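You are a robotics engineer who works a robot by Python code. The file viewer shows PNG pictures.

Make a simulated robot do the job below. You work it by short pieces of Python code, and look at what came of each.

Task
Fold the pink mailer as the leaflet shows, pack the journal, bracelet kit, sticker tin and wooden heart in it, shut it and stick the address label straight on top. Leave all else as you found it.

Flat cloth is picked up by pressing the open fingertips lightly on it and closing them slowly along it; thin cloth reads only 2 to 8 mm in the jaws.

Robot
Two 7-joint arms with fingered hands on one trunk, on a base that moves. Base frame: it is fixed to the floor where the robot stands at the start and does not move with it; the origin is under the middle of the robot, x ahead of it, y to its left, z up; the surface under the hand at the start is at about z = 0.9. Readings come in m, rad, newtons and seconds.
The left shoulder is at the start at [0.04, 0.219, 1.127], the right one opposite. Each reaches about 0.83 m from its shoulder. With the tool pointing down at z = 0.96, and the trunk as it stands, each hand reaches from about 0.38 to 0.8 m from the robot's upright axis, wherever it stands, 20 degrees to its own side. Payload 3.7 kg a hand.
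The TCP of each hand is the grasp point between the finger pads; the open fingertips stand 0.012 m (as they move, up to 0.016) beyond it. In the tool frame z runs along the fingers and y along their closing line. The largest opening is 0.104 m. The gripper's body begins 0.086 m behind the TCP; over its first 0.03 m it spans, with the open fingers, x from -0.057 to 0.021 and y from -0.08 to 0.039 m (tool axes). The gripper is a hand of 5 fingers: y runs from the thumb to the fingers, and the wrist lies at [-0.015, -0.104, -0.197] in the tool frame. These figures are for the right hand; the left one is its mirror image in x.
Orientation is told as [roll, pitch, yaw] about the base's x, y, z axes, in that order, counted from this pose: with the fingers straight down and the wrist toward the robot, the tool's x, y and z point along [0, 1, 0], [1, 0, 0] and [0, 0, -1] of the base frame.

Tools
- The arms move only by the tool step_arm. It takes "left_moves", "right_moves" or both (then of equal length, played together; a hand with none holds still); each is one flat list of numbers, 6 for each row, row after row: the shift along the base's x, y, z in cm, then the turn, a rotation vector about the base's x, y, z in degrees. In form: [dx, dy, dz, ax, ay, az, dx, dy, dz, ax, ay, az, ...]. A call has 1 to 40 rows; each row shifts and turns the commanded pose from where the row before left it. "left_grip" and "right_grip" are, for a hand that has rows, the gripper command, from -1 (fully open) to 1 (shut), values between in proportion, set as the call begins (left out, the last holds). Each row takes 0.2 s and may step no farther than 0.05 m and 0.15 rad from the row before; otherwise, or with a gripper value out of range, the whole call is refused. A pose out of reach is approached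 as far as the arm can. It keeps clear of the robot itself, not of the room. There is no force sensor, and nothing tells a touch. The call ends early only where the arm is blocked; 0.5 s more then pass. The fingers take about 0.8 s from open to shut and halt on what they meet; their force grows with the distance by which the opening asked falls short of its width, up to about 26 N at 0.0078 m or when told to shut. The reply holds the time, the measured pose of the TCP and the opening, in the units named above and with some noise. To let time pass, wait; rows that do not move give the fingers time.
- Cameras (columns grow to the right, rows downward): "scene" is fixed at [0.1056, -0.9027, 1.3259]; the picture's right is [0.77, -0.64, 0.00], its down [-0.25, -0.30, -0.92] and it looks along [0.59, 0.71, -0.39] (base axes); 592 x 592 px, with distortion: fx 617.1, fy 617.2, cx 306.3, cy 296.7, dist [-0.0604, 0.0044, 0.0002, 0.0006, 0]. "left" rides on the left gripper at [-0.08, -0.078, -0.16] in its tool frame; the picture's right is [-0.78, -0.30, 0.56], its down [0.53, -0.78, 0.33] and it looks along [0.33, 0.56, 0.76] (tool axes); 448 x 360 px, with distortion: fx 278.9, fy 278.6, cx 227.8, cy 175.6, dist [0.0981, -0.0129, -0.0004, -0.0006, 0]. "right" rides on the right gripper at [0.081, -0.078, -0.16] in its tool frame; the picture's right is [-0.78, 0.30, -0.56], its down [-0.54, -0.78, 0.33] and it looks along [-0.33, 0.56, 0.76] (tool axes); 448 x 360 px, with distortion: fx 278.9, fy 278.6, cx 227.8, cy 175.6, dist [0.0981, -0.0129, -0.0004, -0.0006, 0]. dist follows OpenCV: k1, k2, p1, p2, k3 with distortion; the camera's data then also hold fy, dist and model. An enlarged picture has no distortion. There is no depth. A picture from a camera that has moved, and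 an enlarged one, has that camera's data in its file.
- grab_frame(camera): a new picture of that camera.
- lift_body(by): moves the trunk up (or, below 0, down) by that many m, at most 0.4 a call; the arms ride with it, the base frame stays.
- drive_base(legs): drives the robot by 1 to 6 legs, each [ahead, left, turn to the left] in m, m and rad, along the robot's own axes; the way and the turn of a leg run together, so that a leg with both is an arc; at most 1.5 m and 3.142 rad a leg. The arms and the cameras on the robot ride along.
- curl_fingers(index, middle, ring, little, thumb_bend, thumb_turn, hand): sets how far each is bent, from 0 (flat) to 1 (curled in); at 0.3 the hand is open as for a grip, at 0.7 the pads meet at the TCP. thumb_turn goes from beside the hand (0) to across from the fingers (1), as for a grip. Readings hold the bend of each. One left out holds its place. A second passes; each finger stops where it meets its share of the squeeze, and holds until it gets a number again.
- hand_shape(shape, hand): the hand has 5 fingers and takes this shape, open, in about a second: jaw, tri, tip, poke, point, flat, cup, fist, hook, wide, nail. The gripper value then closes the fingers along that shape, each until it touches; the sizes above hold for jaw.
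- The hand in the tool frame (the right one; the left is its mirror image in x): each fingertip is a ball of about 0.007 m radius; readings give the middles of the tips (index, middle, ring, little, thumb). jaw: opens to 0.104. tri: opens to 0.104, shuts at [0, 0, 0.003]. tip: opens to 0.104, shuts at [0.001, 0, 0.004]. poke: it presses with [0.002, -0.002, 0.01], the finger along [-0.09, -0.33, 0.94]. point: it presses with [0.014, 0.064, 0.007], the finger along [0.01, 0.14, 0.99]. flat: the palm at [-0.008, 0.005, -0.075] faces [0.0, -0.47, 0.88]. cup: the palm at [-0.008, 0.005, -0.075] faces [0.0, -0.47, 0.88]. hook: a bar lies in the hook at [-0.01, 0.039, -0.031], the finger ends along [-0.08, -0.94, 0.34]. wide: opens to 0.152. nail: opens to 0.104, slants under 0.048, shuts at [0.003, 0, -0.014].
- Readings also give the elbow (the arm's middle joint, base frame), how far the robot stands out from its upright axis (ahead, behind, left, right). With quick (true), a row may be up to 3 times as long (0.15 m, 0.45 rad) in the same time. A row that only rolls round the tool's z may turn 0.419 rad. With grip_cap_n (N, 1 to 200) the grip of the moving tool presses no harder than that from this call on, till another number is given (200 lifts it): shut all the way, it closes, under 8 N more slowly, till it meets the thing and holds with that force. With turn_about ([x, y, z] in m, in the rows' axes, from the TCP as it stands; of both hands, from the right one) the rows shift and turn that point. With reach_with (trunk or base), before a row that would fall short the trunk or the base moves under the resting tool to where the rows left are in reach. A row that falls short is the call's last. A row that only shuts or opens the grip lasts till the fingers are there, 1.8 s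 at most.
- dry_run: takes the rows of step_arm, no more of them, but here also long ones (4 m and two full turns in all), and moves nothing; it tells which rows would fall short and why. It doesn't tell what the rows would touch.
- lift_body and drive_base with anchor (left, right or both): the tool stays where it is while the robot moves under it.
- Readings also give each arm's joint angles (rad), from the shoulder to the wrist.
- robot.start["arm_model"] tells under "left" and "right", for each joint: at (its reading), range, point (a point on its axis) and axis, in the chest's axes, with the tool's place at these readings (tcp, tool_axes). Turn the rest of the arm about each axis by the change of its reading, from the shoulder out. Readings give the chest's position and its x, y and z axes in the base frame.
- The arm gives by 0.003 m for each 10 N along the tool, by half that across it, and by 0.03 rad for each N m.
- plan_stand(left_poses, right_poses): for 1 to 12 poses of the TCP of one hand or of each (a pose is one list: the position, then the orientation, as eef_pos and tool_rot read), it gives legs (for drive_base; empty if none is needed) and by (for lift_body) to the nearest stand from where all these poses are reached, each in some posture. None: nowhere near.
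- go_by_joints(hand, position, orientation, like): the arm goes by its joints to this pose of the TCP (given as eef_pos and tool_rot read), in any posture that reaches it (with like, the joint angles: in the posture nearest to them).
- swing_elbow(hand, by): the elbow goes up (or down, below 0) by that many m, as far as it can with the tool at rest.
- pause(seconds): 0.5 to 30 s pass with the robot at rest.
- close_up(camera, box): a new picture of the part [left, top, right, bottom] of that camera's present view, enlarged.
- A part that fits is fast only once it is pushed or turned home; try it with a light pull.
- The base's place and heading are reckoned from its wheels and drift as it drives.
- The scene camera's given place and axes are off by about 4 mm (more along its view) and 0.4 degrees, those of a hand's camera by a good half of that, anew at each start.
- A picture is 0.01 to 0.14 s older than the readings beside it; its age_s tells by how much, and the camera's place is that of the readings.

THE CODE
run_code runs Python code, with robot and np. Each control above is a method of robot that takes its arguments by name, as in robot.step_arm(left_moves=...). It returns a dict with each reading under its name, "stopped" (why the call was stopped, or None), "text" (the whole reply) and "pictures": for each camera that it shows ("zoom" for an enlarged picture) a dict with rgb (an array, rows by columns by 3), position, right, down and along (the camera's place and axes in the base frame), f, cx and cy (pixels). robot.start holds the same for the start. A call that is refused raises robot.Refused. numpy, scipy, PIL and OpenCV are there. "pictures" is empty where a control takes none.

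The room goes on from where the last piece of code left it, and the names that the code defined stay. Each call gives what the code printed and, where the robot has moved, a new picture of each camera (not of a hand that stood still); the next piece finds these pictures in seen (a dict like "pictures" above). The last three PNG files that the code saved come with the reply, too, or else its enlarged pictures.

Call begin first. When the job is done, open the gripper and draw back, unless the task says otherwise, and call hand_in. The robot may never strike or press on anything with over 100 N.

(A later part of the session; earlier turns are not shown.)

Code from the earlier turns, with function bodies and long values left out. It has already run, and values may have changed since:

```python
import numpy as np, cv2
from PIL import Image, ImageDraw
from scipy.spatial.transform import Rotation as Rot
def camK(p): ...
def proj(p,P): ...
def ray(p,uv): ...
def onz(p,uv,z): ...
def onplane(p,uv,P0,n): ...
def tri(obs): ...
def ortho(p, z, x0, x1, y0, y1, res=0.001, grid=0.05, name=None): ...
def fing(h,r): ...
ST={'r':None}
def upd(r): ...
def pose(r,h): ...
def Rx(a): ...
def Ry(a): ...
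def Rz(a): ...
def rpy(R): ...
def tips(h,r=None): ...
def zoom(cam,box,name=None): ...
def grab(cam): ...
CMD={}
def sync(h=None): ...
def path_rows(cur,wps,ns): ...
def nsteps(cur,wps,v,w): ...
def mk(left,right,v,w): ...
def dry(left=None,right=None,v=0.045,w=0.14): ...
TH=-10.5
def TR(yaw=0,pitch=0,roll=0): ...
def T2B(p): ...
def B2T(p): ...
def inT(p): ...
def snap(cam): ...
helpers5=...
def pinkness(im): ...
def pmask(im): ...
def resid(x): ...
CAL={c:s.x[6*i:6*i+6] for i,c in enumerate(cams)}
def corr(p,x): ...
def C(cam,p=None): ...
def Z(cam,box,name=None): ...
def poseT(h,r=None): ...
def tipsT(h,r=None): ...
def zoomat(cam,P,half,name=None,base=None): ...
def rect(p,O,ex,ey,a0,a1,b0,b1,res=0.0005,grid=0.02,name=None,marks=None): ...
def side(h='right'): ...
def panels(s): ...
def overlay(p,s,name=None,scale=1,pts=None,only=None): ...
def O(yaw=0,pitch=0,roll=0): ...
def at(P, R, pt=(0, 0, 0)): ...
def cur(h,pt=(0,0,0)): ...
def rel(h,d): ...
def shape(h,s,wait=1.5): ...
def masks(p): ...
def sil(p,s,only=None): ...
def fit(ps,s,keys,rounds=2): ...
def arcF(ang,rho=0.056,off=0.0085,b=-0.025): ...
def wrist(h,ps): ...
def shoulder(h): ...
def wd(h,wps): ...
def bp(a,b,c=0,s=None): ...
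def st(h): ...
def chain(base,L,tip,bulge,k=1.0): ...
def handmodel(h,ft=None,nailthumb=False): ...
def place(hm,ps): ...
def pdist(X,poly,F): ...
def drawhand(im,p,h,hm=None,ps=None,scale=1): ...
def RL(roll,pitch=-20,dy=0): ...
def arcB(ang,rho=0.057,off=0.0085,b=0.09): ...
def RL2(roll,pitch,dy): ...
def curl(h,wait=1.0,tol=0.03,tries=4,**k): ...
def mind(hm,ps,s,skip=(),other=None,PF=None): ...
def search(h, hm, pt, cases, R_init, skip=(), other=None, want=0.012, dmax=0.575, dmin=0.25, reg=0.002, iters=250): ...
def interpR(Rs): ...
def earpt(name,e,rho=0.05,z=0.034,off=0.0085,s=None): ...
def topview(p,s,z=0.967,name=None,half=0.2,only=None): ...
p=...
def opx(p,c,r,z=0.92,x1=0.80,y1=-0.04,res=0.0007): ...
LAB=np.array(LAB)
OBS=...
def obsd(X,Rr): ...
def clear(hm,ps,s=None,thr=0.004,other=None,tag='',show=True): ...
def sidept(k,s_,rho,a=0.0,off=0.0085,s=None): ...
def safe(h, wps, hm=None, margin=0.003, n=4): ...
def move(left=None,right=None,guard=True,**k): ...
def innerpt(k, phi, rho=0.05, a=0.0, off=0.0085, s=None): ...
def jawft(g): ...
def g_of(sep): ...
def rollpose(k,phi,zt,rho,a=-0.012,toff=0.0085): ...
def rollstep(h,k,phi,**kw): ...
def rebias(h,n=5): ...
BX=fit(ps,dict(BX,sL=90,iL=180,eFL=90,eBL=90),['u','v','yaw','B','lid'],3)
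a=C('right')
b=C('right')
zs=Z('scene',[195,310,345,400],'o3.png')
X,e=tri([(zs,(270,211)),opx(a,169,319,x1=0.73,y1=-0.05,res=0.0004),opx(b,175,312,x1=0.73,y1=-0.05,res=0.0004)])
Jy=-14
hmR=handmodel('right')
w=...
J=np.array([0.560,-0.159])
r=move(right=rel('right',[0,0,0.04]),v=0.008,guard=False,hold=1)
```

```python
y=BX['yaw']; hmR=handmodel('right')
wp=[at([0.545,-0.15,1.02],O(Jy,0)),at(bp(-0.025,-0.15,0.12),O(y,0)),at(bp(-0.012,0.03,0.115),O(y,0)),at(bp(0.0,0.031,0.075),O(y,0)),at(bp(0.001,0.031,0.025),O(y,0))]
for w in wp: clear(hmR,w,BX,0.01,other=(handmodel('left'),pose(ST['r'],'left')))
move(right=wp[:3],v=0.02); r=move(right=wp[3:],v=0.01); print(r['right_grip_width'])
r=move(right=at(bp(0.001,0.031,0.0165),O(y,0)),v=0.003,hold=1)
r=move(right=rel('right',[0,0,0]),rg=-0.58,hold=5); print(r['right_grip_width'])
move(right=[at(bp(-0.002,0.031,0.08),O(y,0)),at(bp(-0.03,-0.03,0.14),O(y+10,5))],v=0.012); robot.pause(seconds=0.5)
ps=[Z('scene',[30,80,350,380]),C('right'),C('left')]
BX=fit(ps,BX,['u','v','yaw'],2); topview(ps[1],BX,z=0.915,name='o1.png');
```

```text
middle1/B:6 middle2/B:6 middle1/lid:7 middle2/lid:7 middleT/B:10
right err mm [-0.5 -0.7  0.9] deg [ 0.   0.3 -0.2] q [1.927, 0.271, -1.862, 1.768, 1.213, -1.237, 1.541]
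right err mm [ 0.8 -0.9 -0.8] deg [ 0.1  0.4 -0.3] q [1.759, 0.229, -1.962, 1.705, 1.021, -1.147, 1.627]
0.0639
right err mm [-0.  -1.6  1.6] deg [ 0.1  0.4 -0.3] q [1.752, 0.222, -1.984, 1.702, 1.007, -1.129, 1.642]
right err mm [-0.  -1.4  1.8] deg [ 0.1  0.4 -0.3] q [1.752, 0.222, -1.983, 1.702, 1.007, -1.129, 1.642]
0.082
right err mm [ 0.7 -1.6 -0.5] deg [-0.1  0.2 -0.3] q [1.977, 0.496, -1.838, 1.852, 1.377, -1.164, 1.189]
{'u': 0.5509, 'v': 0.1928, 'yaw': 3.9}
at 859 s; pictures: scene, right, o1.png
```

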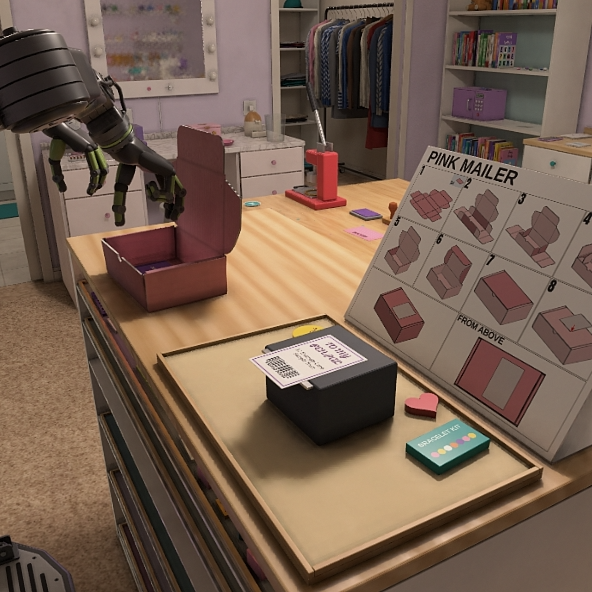

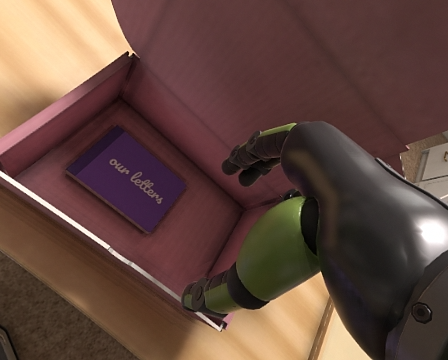

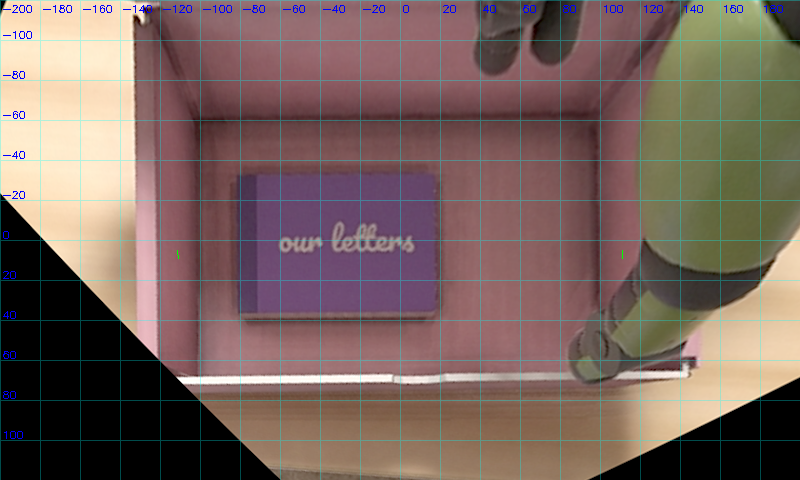

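```python
helpers18 = r'''
TH0=-10.5
TO=np.zeros(3)     # base-frame (odometry) place of the table frame's origin
def T2Bv(p): return np.array(p,float)@Rz(TH).T
def B2Tv(p): return np.array(p,float)@Rz(TH)
def T2B(p): return T2Bv(p)+TO
def B2T(p): return B2Tv(np.array(p,float)-TO)
def inT(p,fixed=False):
    q=dict(p)
    if fixed:
        for k in ('position','right','down','along'): q[k]=np.array(p[k])@Rz(TH0)
    else:
        q['position']=B2T(p['position'])
        for k in ('right','down','along'): q[k]=B2Tv(p[k])
    return q
def C(cam,p=None):
    if p is None: p=grab(cam)
    return corr(inT(p,cam=='scene'),CAL[cam])
def rel(h,d):
    p,R=CMD[h]; return (p+T2Bv(d),R)
def rebias(h,n=4):
    Ps=[];Rs=[]
    for i in range(n):
        r=upd(robot.pause(seconds=0.5)); p,R=pose(r,h); Ps.append(p); Rs.append(R)
    p=np.mean(Ps,0); CMD[h]=(p,Rot.from_matrix(np.array(Rs)).mean().as_matrix())
def robotT():
    x,y_,th=ST['r']['robot x, y, heading']; return np.round(B2T([x,y_,0])[:2],4),round(np.degrees(th)-TH,2)
def relocate(seenP,trueP):
    # seenP: points as measured in the present table frame; trueP: where they are
    global TH,TO
    A=np.array(trueP)[:,:2]; B=T2B(np.array(seenP))[:,:2]; ca,cb=A.mean(0),B.mean(0); H=(A-ca).T@(B-cb)
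    th=np.degrees(np.arctan2(H[0,1]-H[1,0],H[0,0]+H[1,1])); TH=th; TO=np.r_[cb-Rz(th)[:2,:2]@ca,0]
    print('TH',round(th,2),'TO',np.round(TO,4),'resid mm',np.round((T2B(np.array(trueP))[:,:2]-B)*1000,1).tolist())
def drive_to(u,v):
    (u0,v0),th=robotT(); d=Rz(-th)@np.array([u-u0,v-v0,0])
    r=upd(robot.drive_base(legs=[[float(d[0]),float(d[1]),float(np.radians(-th))]])); print(r['stopped'],robotT()); rebias('left',2); rebias('right',2); return r
'''
open('helpers18.py','w').write(helpers18); exec(helpers18)
src=helpers5.replace("e=B2T(p-CMD[h][0]); ea=B2T(np.degrees(","e=B2Tv(p-CMD[h][0]); ea=B2Tv(np.degrees(").replace('def move(','def _move0(')
exec(src); open('helpers19.py','w').write(src)
print(robotT())
move(right=[at([0.47,-0.05,1.10],O(0,0)),at([0.36,-0.36,1.10],O(-10,35))],v=0.03); robot.pause(seconds=0.5)
a=C('right'); ortho(a,0.0,-0.7,0.7,-1.3,0.2,res=0.002,grid=0.1,name='o1.png')
```

```text
(array([0.0336, 0.2037]), np.float64(-0.1))
right err mm [ 0.5 -2.1 -1. ] deg [ 0.2  0.1 -0. ] q [2.213, 1.464, -1.81, 1.351, 1.546, -1.943, 0.049]
at 864 s; pictures: scene, right, o1.png
```

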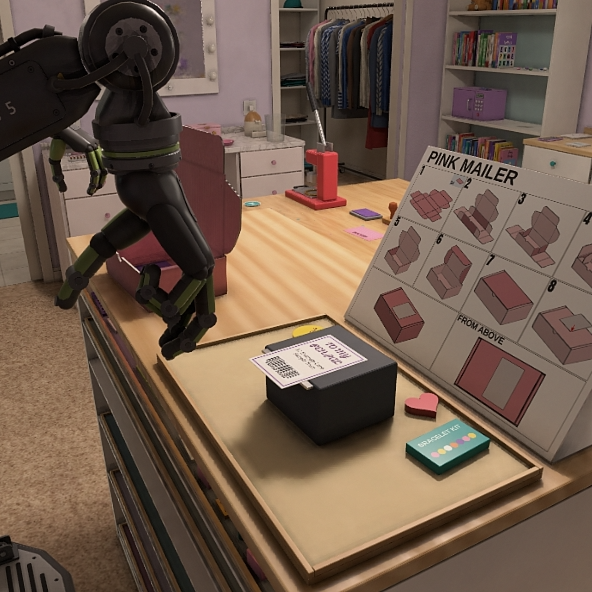

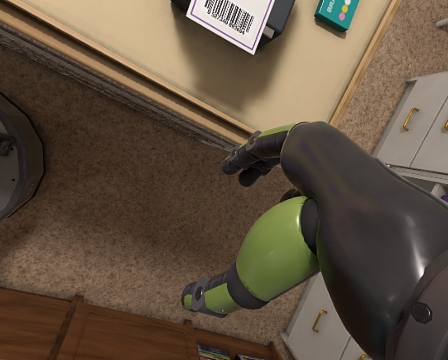

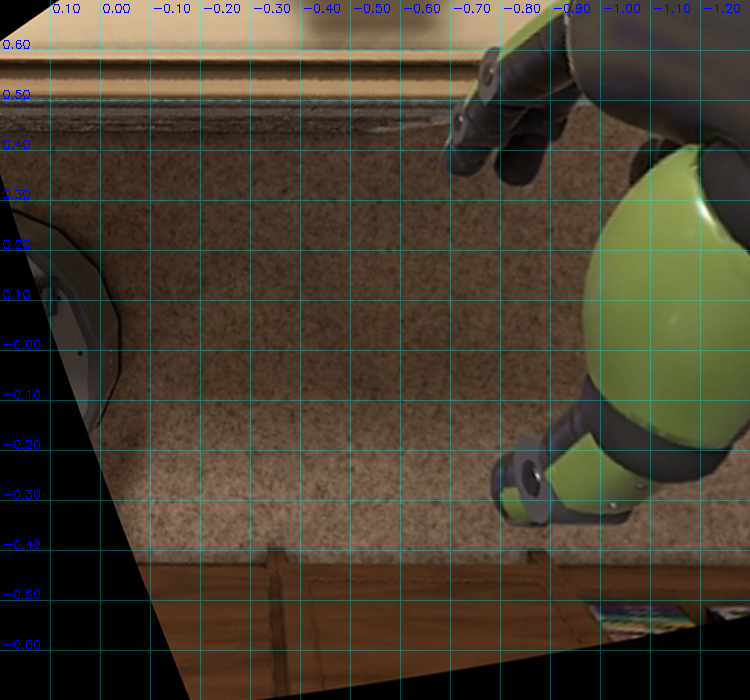

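```python
move(right=at([0.42,-0.10,1.12],O(0,5)),left=at([0.38,0.47,1.12],O(-10,5)),v=0.03)
drive_to(0.09,-0.235)
move(right=at([0.52,-0.40,1.10],O(0,12)),v=0.03); robot.pause(seconds=0.5)
a=C('right'); ortho(a,0.9837,0.48,0.68,-0.42,-0.22,res=0.0003,grid=0.02,name='o1.png'); print(LAB)
```

```text
left err mm [-3.4 -2.3 -0.3] deg [-0.2  0.3 -0. ] q [2.182, 1.365, -1.606, 2.344, 1.651, -1.501, 0.827]
right err mm [-0.1  3.7  0.5] deg [ 0.   0.3 -0. ] q [2.234, 1.342, -1.737, 2.199, 1.555, -1.508, 0.855]
None (array([ 0.0924, -0.2412]), np.float64(0.87))
right err mm [-0.3 -2.3  0.3] deg [-0.1 -0.   0. ] q [2.107, 0.834, -1.744, 2.047, 1.58, -1.454, 1.213]
[[ 0.62204598 -0.2798334   0.9843785 ]
 [ 0.62664749 -0.35607922  0.98353482]
 [ 0.51287513 -0.36202353  0.9835251 ]
 [ 0.50826291 -0.28655797  0.98361215]]
at 875 s; pictures: scene, right, left, o1.png
```

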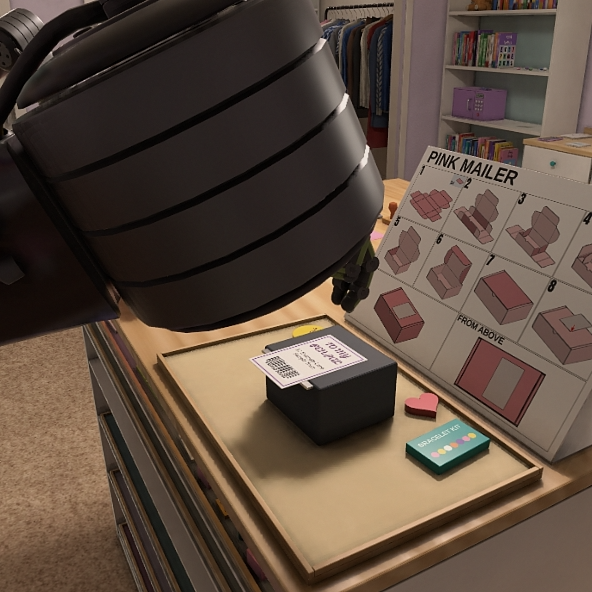

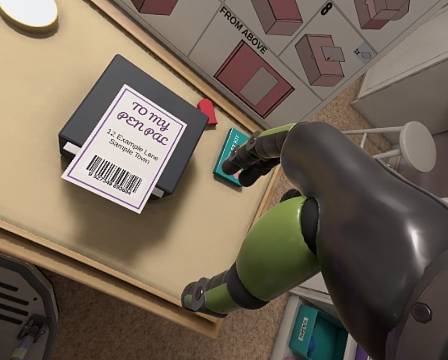

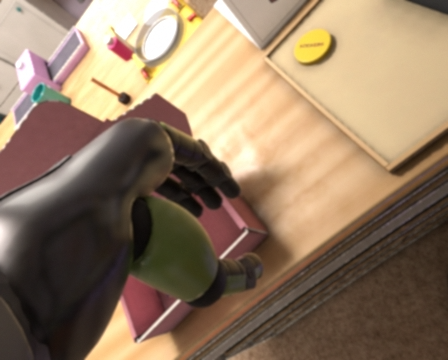

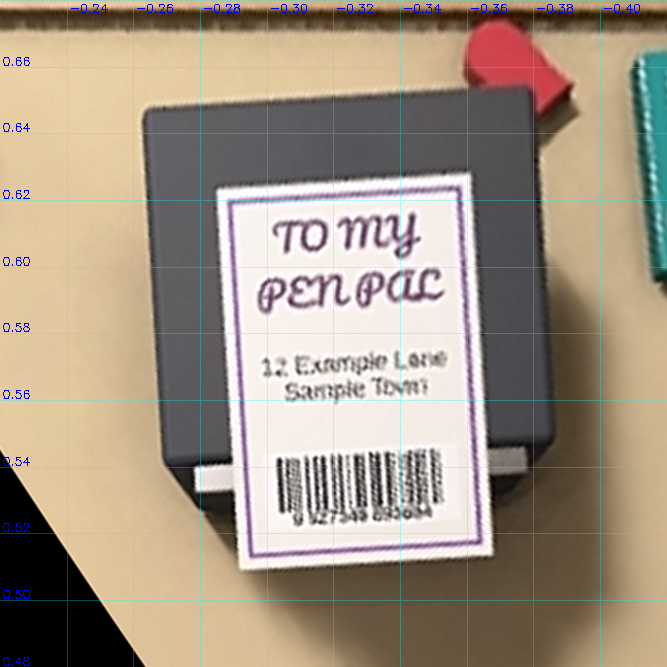

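```python
def opt(c,r,x1,y1,res,z): return np.array([x1-r*res,y1-c*res,z])
S=np.array([opt(c,r,0.68,-0.22,0.0003,0.9837) for c,r in [(217,188),(470,173),(493,555),(240,570)]])
TO=TO+T2Bv((S-LAB).mean(0)*[1,1,0]); print(TO)
views=[]
for P_,R_ in [([0.655,-0.50,1.04],O(20,22)),([0.63,-0.53,1.05],O(60,15))]:
    w=at(P_,R_); wd('right',w); move(right=w,v=0.025); robot.pause(seconds=0.5); views.append(C('right'))
    ortho(views[-1],0.92,0.58,0.76,-0.54,-0.32,res=0.0003,grid=0.02,name='o%d.png'%len(views))
zs=zoomat('scene',[0.675,-0.42,0.915],0.075,'o3.png')
```

```text
[ 9.40498856e-05 -5.48546263e-03  0.00000000e+00]
  wrist [ 0.639 -0.522  1.262] d 0.517
right err mm [ 0.4 -0.4 -0.8] deg [ 0.  -0.1  0.2] q [1.864, 0.733, -1.794, 1.271, 1.738, -1.353, 0.18]
  wrist [ 0.618 -0.58   1.267] d 0.508
right err mm [-0.9 -0.4  0.3] deg [ 0.1  0.1 -0.1] q [1.791, 0.888, -1.639, 1.325, 1.897, -1.386, -0.602]
at 879 s; pictures: scene, right, o1.png, o2.png, o3.png
```

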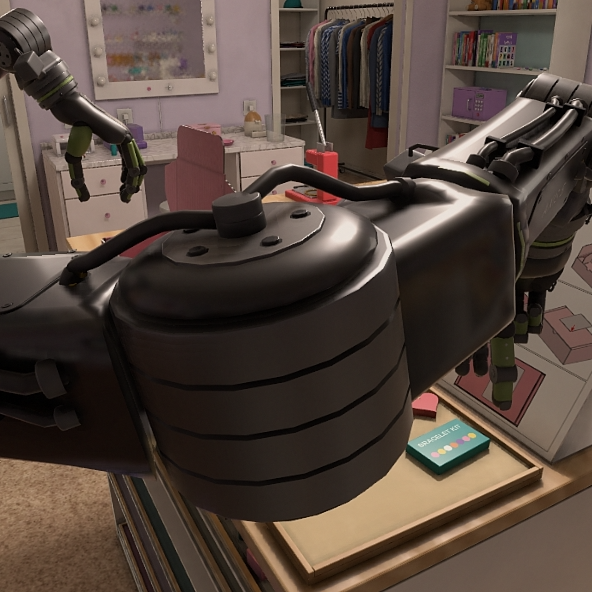

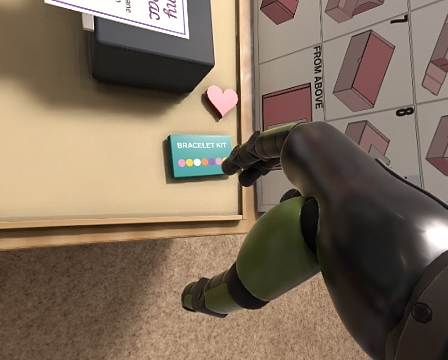

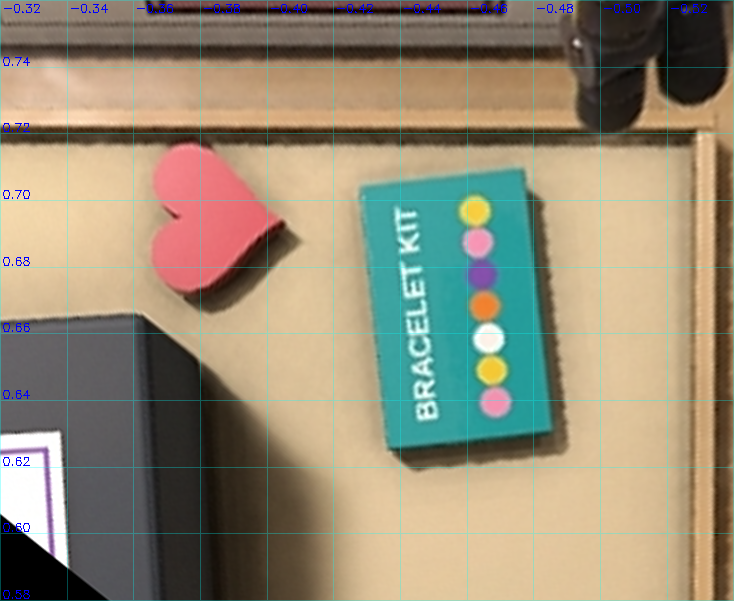

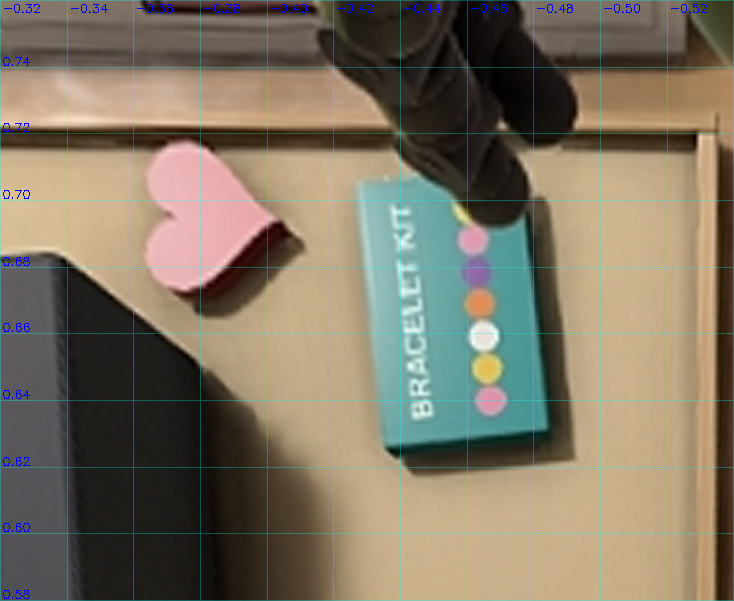

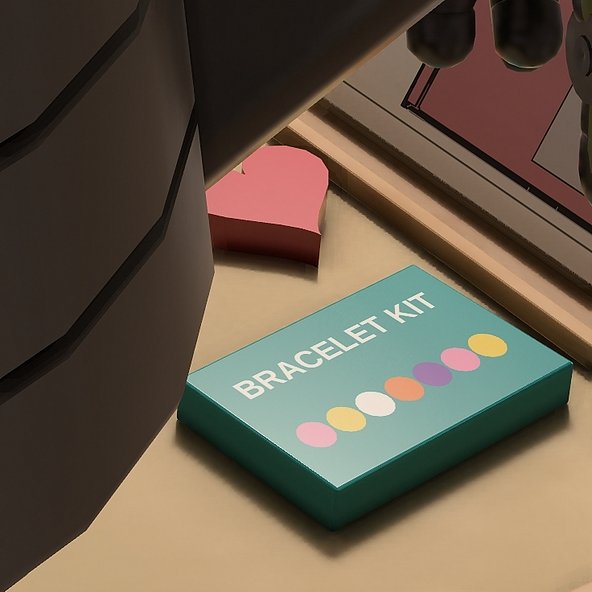

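```python
def obsd(X,Rr):
    out={}
    for n,(lo,hi) in OBS.items():
        Y=X.copy()
        if n=='leaflet': Y[:,0]-=np.clip(X[:,2]-0.91,0,None)*np.tan(np.radians(18))
        if n=='block': Y=(X-[0.597,-0.32,0])@Rz(3)+[0.597,-0.32,0]
        out[n]=np.linalg.norm(np.maximum(0,np.maximum(np.array(lo)-Y,Y-np.array(hi))),axis=1)-Rr
    return out
OBS['block']=([0.508,-0.380,0.9],[0.652,-0.260,0.985]); OBS['leaflet']=([0.745,-0.54,0.9],[1.0,-0.105,1.2])
K=np.array([0.666,-0.456]); Ky=95.8
r=move(right=at([K[0],K[1]-0.01,1.02],O(Ky,0)),rg=-0.35,v=0.02,hold=2); hmR=handmodel('right'); print(r['right_grip_width'])
w=at([K[0],K[1],0.919],O(Ky,0)); clear(hmR,w,None,0.01); wd('right',w)
move(right=at([K[0],K[1],0.945],O(Ky,0)),v=0.012,hold=1)
z=zoomat('right',[K[0],K[1],0.92],0.07,'o1.png'); print(np.round(tipsT('right'),4))
ortho(C('right'),0.92,0.58,0.76,-0.54,-0.32,res=0.0003,grid=0.02,name='o2.png');
```

```text
right err mm [-0.6 -1.9  1. ] deg [0.  0.3 0.1] q [1.63, 0.628, -1.548, 0.874, 2.21, -1.539, -1.4]
0.0698
 indexT/TRAY:-7 middleT/table:7 indexT/table:8 thumbT/table:10
  wrist [ 0.691 -0.558  1.116] d 0.571
right err mm [ 1.  -1.5 -0.2] deg [-0.1  0.3  0.1] q [1.485, 0.616, -1.525, 0.887, 2.162, -1.428, -1.454]
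[[ 0.654  -0.417   0.9404]
 [ 0.6717 -0.4146  0.9399]
 [ 0.6932 -0.4613  0.9995]
 [ 0.705  -0.4615  1.0049]
 [ 0.6716 -0.5002  0.9422]]
at 883 s; pictures: scene, right, o1.png, o2.png
```

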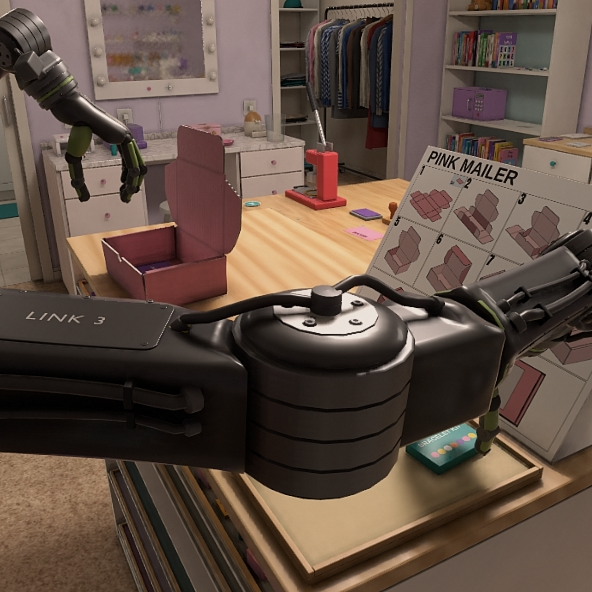

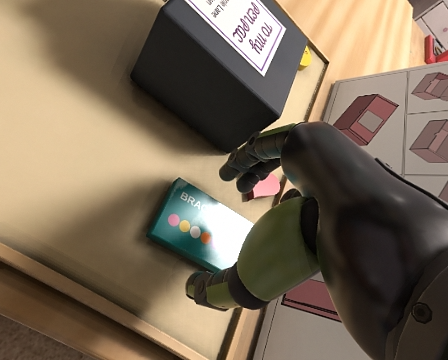

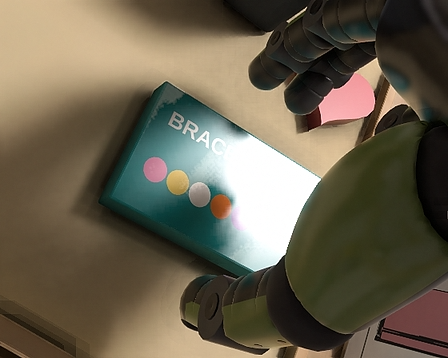

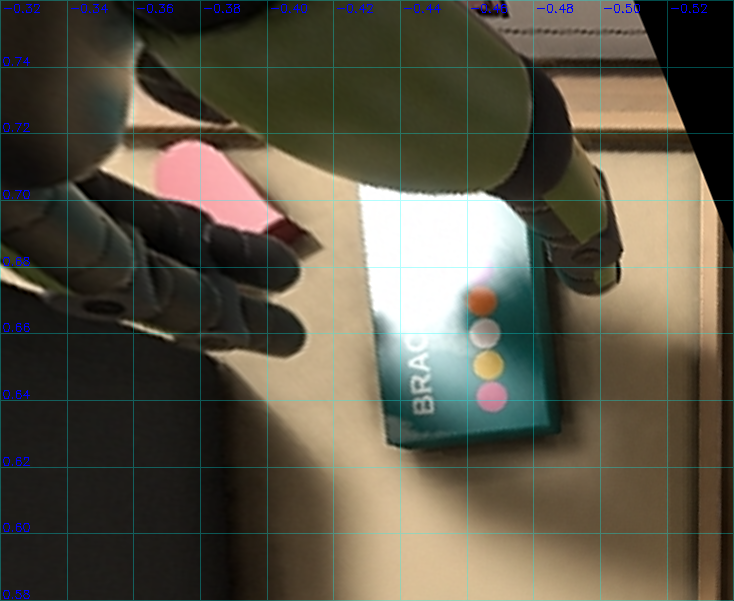

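```python
import inspect
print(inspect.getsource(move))
print(st('right')); print(st('left'))
print(K, Ky)
print(robotT())
p=C('right')
from PIL import Image
Image.fromarray(p['rgb']).resize((896,720)).save('r0.png')
```

```text
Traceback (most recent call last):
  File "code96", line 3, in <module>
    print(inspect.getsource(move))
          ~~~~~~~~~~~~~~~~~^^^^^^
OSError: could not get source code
at 883 s; pictures: none, as the robot has not moved
```

```python
import glob,os
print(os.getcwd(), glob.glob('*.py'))
print(st('right')); print(st('left'))
print(K, Ky)
print(robotT())
p=C('right')
from PIL import Image
Image.fromarray(p['rgb']).resize((896,720)).save('r0.png')
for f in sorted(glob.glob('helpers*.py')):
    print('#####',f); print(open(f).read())
```

```text
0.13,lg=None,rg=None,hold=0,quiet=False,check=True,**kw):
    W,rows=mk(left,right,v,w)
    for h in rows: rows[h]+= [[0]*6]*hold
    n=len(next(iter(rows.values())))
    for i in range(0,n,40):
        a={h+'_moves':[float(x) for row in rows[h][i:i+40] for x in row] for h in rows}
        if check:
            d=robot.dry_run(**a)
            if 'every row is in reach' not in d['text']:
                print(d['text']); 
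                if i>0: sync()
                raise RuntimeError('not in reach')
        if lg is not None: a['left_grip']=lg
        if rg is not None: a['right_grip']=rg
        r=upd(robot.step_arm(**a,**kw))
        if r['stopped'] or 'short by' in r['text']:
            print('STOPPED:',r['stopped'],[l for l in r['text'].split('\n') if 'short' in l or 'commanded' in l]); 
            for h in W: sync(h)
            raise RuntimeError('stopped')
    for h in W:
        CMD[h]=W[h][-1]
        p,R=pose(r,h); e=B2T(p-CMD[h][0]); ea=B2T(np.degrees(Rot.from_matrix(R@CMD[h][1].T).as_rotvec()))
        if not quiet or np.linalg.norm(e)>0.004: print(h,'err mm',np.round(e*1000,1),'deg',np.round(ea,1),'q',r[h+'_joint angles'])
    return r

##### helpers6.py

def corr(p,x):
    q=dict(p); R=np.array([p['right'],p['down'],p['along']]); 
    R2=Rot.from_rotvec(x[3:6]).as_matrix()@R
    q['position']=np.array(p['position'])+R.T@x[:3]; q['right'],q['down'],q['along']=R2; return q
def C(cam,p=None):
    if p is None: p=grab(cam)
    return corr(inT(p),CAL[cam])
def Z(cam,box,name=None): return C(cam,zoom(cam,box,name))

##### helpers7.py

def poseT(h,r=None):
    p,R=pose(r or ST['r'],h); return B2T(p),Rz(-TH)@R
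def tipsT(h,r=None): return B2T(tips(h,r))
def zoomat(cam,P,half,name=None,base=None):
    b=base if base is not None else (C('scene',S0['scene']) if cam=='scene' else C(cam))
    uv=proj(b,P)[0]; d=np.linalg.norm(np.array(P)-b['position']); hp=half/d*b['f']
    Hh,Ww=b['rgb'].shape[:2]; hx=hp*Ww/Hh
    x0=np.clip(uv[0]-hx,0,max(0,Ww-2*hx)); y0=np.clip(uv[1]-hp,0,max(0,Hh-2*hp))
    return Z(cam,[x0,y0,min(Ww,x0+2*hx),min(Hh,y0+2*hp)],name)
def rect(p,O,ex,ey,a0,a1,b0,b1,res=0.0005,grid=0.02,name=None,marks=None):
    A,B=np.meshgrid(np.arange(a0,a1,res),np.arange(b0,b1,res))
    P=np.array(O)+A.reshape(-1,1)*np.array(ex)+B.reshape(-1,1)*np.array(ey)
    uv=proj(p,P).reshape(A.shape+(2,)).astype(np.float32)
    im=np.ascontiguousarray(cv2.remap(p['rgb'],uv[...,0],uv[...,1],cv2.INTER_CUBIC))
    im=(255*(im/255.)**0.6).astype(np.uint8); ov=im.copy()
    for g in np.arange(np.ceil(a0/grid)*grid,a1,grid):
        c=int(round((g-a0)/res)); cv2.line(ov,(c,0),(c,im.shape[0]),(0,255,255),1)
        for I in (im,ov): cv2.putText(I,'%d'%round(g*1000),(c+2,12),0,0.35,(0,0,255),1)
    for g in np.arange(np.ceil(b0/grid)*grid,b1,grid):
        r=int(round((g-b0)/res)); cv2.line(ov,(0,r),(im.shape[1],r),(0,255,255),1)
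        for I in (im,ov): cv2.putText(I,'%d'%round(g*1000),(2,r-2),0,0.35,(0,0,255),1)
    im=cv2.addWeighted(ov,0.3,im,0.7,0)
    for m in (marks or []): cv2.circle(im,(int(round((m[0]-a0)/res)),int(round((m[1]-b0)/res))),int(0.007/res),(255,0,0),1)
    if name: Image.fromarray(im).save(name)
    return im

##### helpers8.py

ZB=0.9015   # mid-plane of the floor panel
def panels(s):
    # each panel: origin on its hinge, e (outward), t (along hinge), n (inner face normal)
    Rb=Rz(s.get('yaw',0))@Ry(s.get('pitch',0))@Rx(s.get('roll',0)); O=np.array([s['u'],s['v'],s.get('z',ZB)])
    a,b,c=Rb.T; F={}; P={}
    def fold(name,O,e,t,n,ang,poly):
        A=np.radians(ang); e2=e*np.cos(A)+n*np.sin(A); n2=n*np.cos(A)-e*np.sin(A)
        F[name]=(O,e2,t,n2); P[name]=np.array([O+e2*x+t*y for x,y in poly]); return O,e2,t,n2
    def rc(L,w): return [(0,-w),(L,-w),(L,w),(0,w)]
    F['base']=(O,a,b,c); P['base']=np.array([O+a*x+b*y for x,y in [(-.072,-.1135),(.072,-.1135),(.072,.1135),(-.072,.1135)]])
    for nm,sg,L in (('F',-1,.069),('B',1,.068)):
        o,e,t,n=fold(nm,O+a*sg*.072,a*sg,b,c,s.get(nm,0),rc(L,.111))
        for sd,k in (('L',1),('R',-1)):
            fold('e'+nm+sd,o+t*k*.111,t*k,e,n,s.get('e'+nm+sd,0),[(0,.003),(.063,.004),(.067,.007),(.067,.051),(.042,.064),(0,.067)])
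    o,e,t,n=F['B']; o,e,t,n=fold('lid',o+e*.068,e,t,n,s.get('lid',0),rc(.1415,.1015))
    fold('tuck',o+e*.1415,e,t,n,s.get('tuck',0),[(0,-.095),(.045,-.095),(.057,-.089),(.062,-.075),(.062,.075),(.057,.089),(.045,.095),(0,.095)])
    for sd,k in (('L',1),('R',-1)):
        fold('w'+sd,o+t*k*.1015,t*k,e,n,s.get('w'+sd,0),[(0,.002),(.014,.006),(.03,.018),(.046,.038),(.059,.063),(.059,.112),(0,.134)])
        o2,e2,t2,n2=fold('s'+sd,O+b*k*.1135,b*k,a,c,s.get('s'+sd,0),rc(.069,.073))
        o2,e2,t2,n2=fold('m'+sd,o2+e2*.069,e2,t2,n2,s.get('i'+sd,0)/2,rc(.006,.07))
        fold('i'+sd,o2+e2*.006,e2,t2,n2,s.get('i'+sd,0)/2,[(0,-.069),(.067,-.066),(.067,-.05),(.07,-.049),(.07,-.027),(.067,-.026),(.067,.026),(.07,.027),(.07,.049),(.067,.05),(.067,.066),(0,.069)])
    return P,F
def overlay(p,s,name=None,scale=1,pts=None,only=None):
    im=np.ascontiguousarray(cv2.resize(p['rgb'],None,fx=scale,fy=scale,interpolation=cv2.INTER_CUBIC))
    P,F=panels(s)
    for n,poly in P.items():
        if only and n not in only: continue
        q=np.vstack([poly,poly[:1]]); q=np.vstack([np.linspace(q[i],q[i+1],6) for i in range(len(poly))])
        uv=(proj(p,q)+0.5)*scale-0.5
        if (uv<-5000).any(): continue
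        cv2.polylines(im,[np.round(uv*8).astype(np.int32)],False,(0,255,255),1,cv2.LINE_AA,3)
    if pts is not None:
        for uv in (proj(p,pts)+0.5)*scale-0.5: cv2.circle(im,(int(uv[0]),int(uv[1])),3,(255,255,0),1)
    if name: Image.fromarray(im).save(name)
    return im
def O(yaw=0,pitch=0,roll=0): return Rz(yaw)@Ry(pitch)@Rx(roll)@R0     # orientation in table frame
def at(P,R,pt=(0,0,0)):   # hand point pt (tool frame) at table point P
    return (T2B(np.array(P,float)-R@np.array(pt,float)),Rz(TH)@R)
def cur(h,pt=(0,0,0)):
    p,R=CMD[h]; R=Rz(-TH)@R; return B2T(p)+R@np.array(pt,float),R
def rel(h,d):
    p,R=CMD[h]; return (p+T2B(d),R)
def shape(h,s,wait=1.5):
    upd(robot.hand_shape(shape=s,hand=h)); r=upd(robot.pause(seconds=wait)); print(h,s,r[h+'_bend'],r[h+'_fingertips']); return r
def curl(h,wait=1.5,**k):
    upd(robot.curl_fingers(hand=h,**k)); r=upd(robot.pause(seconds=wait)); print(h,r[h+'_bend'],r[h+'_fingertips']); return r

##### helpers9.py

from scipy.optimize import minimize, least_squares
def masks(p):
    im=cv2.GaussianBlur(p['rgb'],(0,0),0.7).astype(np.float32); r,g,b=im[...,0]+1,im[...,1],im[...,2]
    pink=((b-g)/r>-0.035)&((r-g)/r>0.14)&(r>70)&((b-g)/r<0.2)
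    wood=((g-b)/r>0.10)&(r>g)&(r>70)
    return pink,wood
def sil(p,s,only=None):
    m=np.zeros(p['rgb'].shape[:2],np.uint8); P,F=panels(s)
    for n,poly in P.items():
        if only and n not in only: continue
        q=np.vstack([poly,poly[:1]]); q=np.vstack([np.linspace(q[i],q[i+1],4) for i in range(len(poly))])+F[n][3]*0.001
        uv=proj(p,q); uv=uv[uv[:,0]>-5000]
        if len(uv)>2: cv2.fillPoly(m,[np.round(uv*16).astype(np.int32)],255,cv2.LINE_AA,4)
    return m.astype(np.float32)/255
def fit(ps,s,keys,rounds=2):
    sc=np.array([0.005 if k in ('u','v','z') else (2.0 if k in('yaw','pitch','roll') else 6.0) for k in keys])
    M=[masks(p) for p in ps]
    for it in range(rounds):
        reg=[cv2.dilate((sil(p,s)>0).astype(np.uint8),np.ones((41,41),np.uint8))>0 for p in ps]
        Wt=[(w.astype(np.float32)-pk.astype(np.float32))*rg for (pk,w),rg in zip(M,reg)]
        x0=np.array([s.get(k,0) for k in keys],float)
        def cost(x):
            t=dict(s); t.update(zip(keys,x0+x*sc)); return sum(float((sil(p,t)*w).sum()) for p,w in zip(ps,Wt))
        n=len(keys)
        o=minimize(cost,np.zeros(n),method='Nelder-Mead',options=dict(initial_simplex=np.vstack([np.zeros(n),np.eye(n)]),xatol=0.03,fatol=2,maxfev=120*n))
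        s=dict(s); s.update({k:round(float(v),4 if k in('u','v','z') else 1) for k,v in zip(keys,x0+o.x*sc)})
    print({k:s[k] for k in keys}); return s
at 883 s; pictures: r0.png
```

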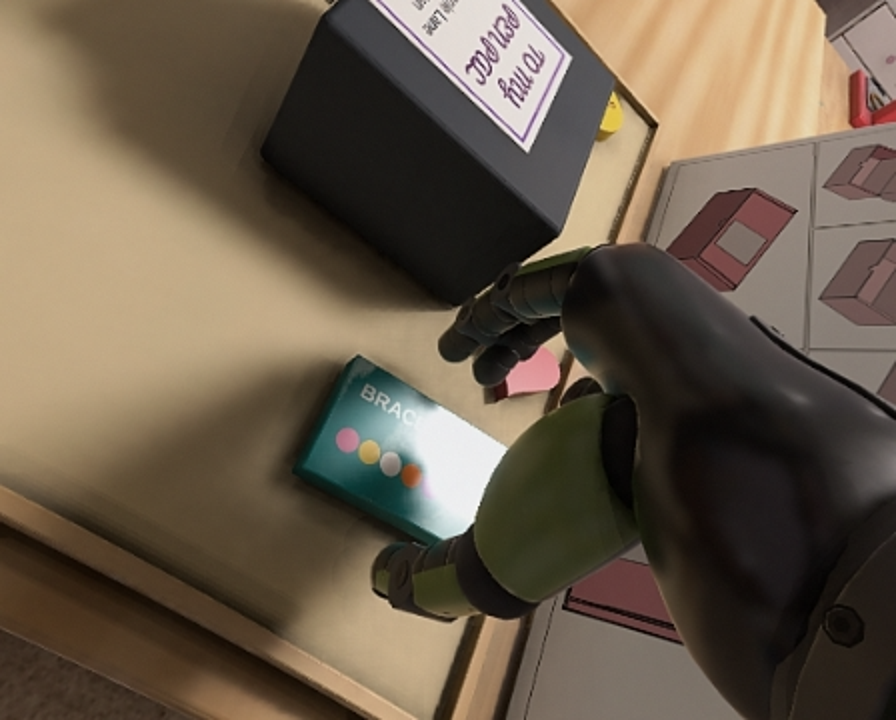

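```python
print(K,Ky, robotT())
print(cur('right')[0], poseT('right')[0])
print(np.round(tipsT('right'),4))
P,R=cur('right')
move(right=at((P[0],P[1],0.9205),R),v=0.01,guard=False,hold=1)
print(np.round(tipsT('right'),4), poseT('right')[0])
p=C('right'); Image.fromarray(p['rgb']).resize((896,720)).save('r0.png')
```

```text
[ 0.666 -0.456] 95.8 (array([ 0.0913, -0.2358]), np.float64(0.87))
[ 0.666 -0.456  0.945] [ 0.66695299 -0.45753345  0.9448    ]
[[ 0.654  -0.417   0.9404]
 [ 0.6717 -0.4146  0.9399]
 [ 0.6932 -0.4613  0.9995]
 [ 0.705  -0.4615  1.0049]
 [ 0.6716 -0.5002  0.9422]]
right err mm [ 0.9 -1.6  0.9] deg [-0.1  0.3  0.1] q [1.44, 0.609, -1.517, 0.871, 2.149, -1.401, -1.484]
[[ 0.6539 -0.4172  0.917 ]
 [ 0.6716 -0.4147  0.9165]
 [ 0.6931 -0.4614  0.9761]
 [ 0.7049 -0.4616  0.9815]
 [ 0.6715 -0.5003  0.9188]] [ 0.66687289 -0.45765     0.9214    ]
at 885 s; pictures: scene, right, r0.png
```

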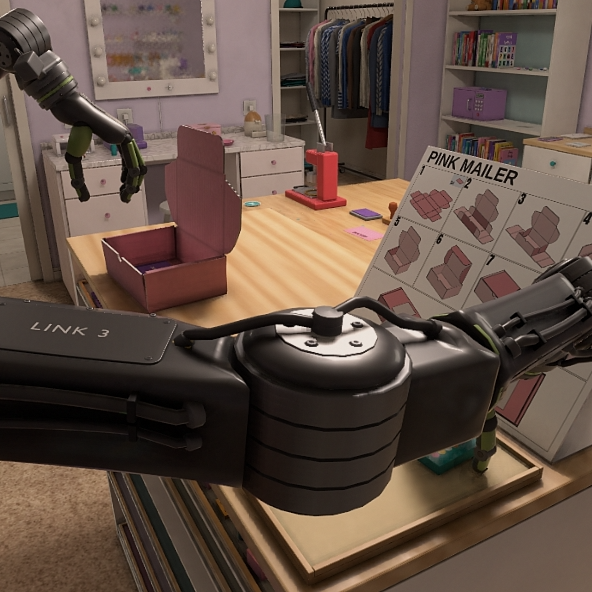

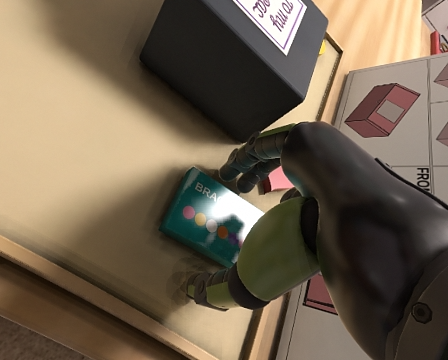

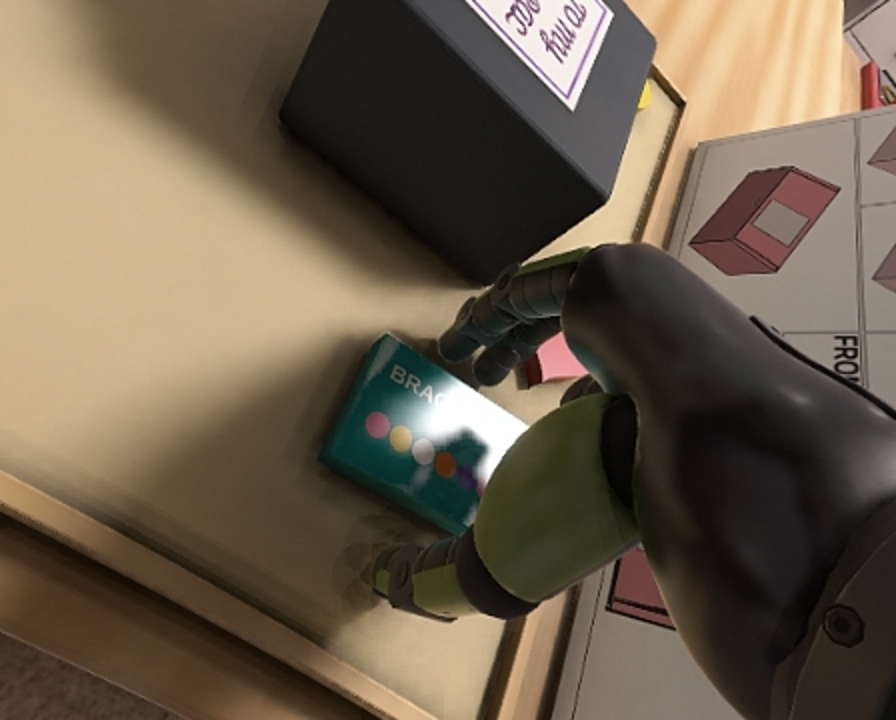

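```python
P,R=cur('right')
move(right=at((P[0],P[1]+0.001,0.9178),R),v=0.005,guard=False,hold=1)
print(np.round(tipsT('right'),4), poseT('right')[0])
move(right=rel('right',(0,0,0)),rg=1,grip_cap_n=14,guard=False,hold=7)
print(ST['r']['right_opening'] if 'right_opening' in ST['r'] else [k for k in ST['r']])
print(np.round(tipsT('right'),4), poseT('right')[0])
move(right=rel('right',(0,0,0.03)),v=0.008,guard=False,hold=1)
print(ST['r']['text'])
p=C('right'); Image.fromarray(p['rgb']).resize((896,720)).save('r0.png')
```

```text
right err mm [-1.1 -1.4  2.5] deg [ 0.   0.2 -0. ] q [1.435, 0.609, -1.515, 0.874, 2.147, -1.396, -1.482]
[[ 0.6521 -0.4159  0.916 ]
 [ 0.6703 -0.4138  0.9155]
 [ 0.6911 -0.4603  0.975 ]
 [ 0.7029 -0.4606  0.9804]
 [ 0.6695 -0.499   0.9177]] [ 0.66490978 -0.45638659  0.9203    ]
right err mm [-1.  -1.6  2.4] deg [-0.1  0.3 -0. ] q [1.436, 0.604, -1.515, 0.867, 2.147, -1.4, -1.484]
['stopped', 'text', 't', 'left_eef_pos', 'left_tool_rot', 'left_grip_width', 'left_shape', 'left_bend', 'left_fingertips', 'left_joint angles', 'left_elbow', 'right_eef_pos', 'right_tool_rot', 'right_grip_width', 'right_shape', 'right_bend', 'right_fingertips', 'right_joint angles', 'right_elbow', "right joints allow a turn about the tool's z of", 'trunk travel left (down, up)', 'robot x, y, heading', 'stands out', 'chest position', 'chest axes', 'pictures']
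[[ 0.6532 -0.4285  0.9166]
 [ 0.6713 -0.4257  0.9175]
 [ 0.6909 -0.461   0.979 ]
 [ 0.7022 -0.461   0.985 ]
 [ 0.6684 -0.4867  0.9177]] [ 0.66504455 -0.45656502  0.9202    ]
right err mm [-0.5 -0.9  1.1] deg [-0.1  0.3 -0. ] q [1.478, 0.621, -1.496, 0.904, 2.138, -1.435, -1.435]
t: 888.7
left_eef_pos: [0.4313, -0.056, 1.1183]
left_tool_rot: [-0.003, 0.091, -0.352]
left_grip_width: 0.0395
left_shape: jaw
left_bend: [0.54, 0.54, 0.54, 0.54, 0.56, 1.0]
left_fingertips: [[-0.0069, 0.0285, 0.0042], [0.0107, 0.0283, 0.0036], [0.0287, 0.0284, -0.0002], [0.0429, 0.0299, -0.0127], [0.0006, -0.0279, 0.0026]]
left_joint angles: [2.19, 1.367, -1.613, 2.344, 1.655, -1.503, 0.826]
left_elbow: [0.2438, 0.2408, 1.2302]
right_eef_pos: [0.5714, -0.575, 0.9489]
right_tool_rot: [0.006, 0.001, 1.488]
right_grip_width: 0.0442
right_shape: tri
right_bend: [0.53, 0.53, 1.0, 1.0, 0.53, 1.0]
right_fingertips: [[0.0089, 0.0279, 0.0047], [-0.0093, 0.0288, 0.0039], [-0.025, -0.0052, -0.0654], [-0.0378, -0.0053, -0.07], [-0.0004, -0.0311, 0.0027]]
right_joint angles: [1.478, 0.621, -1.496, 0.904, 2.138, -1.435, -1.435]
right_elbow: [0.2831, -0.6914, 1.1557]
right joints allow a turn about the tool's z of: [4.014, -0.524]
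trunk travel left (down, up): [-0.418, 0.053]
robot x, y, heading: [0.0469, -0.254, -0.168]
stands out: [0.642, 0.331, 0.592, 0.45]
chest position: [0.0483, -0.2578, 1.1805]
chest axes: [[0.985, -0.1727, -0.0021], [0.1727, 0.985, -0.0005], [0.0021, 0.0001, 1.0]]
at 889 s; pictures: scene, right, r0.png
```

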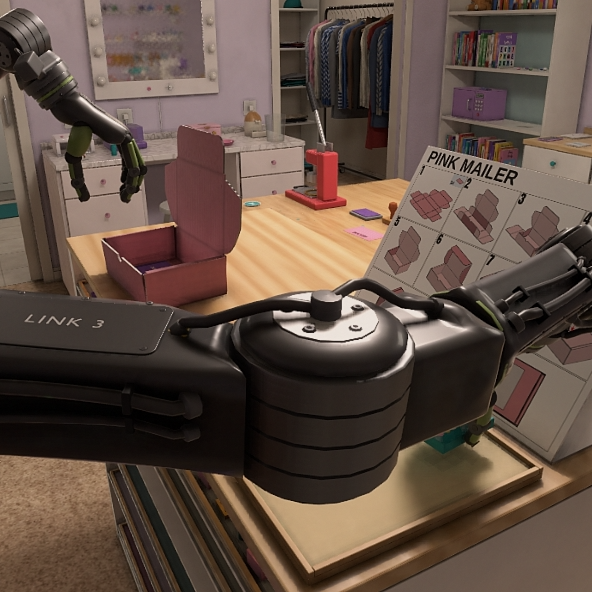

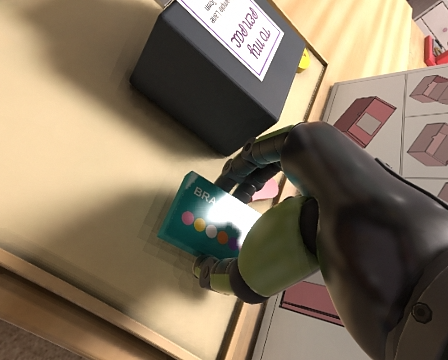

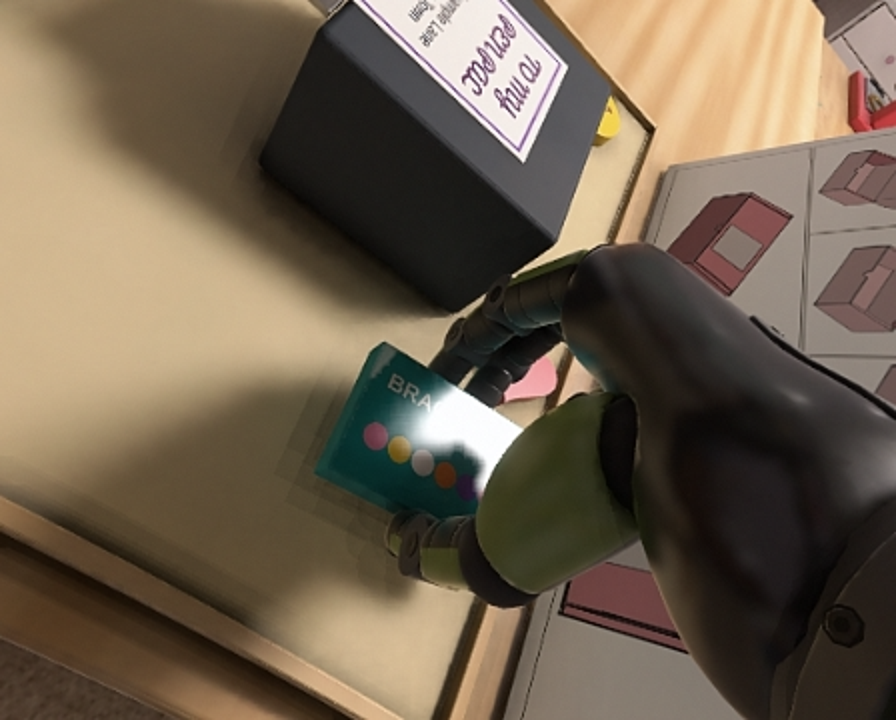

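```python
P,R=cur('right')
move(right=at((P[0]-0.01,P[1],1.03),R),v=0.015,guard=False)
w1=at((0.60,-0.45,1.08),O(70,0)); w2=at((0.53,-0.44,1.11),O(30,0)); w3=at((0.50,-0.42,1.11),O(4,0))
print(wd('right',[w1,w2,w3]))
move(right=[w1,w2,w3],v=0.02,w=0.1)
print(ST['r']['right_grip_width'], poseT('left')[0])
```

```text
right err mm [ 0.  -1.2  0.8] deg [-0.1  0.2  0.1] q [1.639, 0.656, -1.515, 0.969, 2.189, -1.527, -1.325]
  wrist [ 0.579 -0.553  1.277] d 0.465
  wrist [ 0.447 -0.505  1.307] d 0.342
  wrist [ 0.397 -0.442  1.307] d 0.293
None
right err mm [-0.  -1.4  1.3] deg [-0.3  0.  -0.3] q [2.075, 1.025, -1.63, 2.281, 1.405, -1.452, 1.218]
0.0441 [0.43327101 0.02902893 1.1182    ]
at 894 s; pictures: scene, right
```

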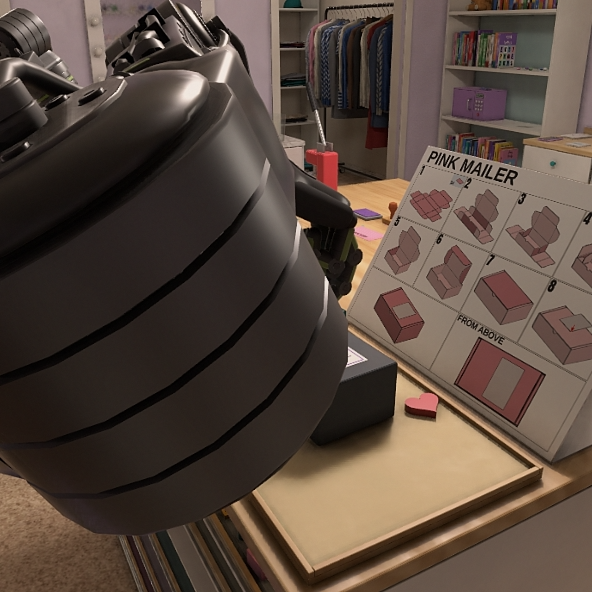

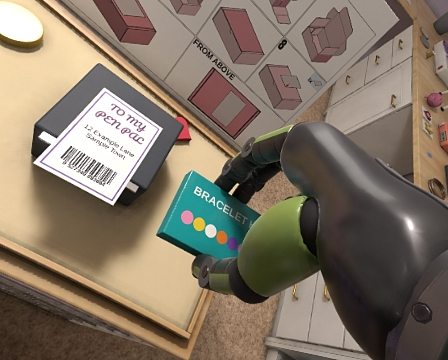

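```python
print(ST['r']['right_elbow'])
drive_to(0.034,0.204)
print(robotT(), poseT('right')[0], poseT('left')[0], ST['r']['right_grip_width'])
ps=[Z('scene',[30,80,350,380]),C('right'),C('left')]
BX2=fit(ps[:1],BX,['u','v','yaw','lid'],2)
overlay(ps[0],BX,'o0.png',1.5); overlay(ps[1],BX,'o1.png',2); overlay(ps[2],BX,'o2.png',2)
```

```text
[0.1616, -0.7667, 1.2702]
None (array([0.0343, 0.2112]), np.float64(0.01))
(array([0.0343, 0.2112]), np.float64(-0.04)) [0.44283905 0.02185239 1.111     ] [0.38286096 0.47277296 1.1186    ] 0.0442
{'u': 0.5505, 'v': 0.1952, 'yaw': 4.3, 'lid': -4.1}
at 900 s; pictures: scene, right, left, o0.png, o1.png, o2.png
```

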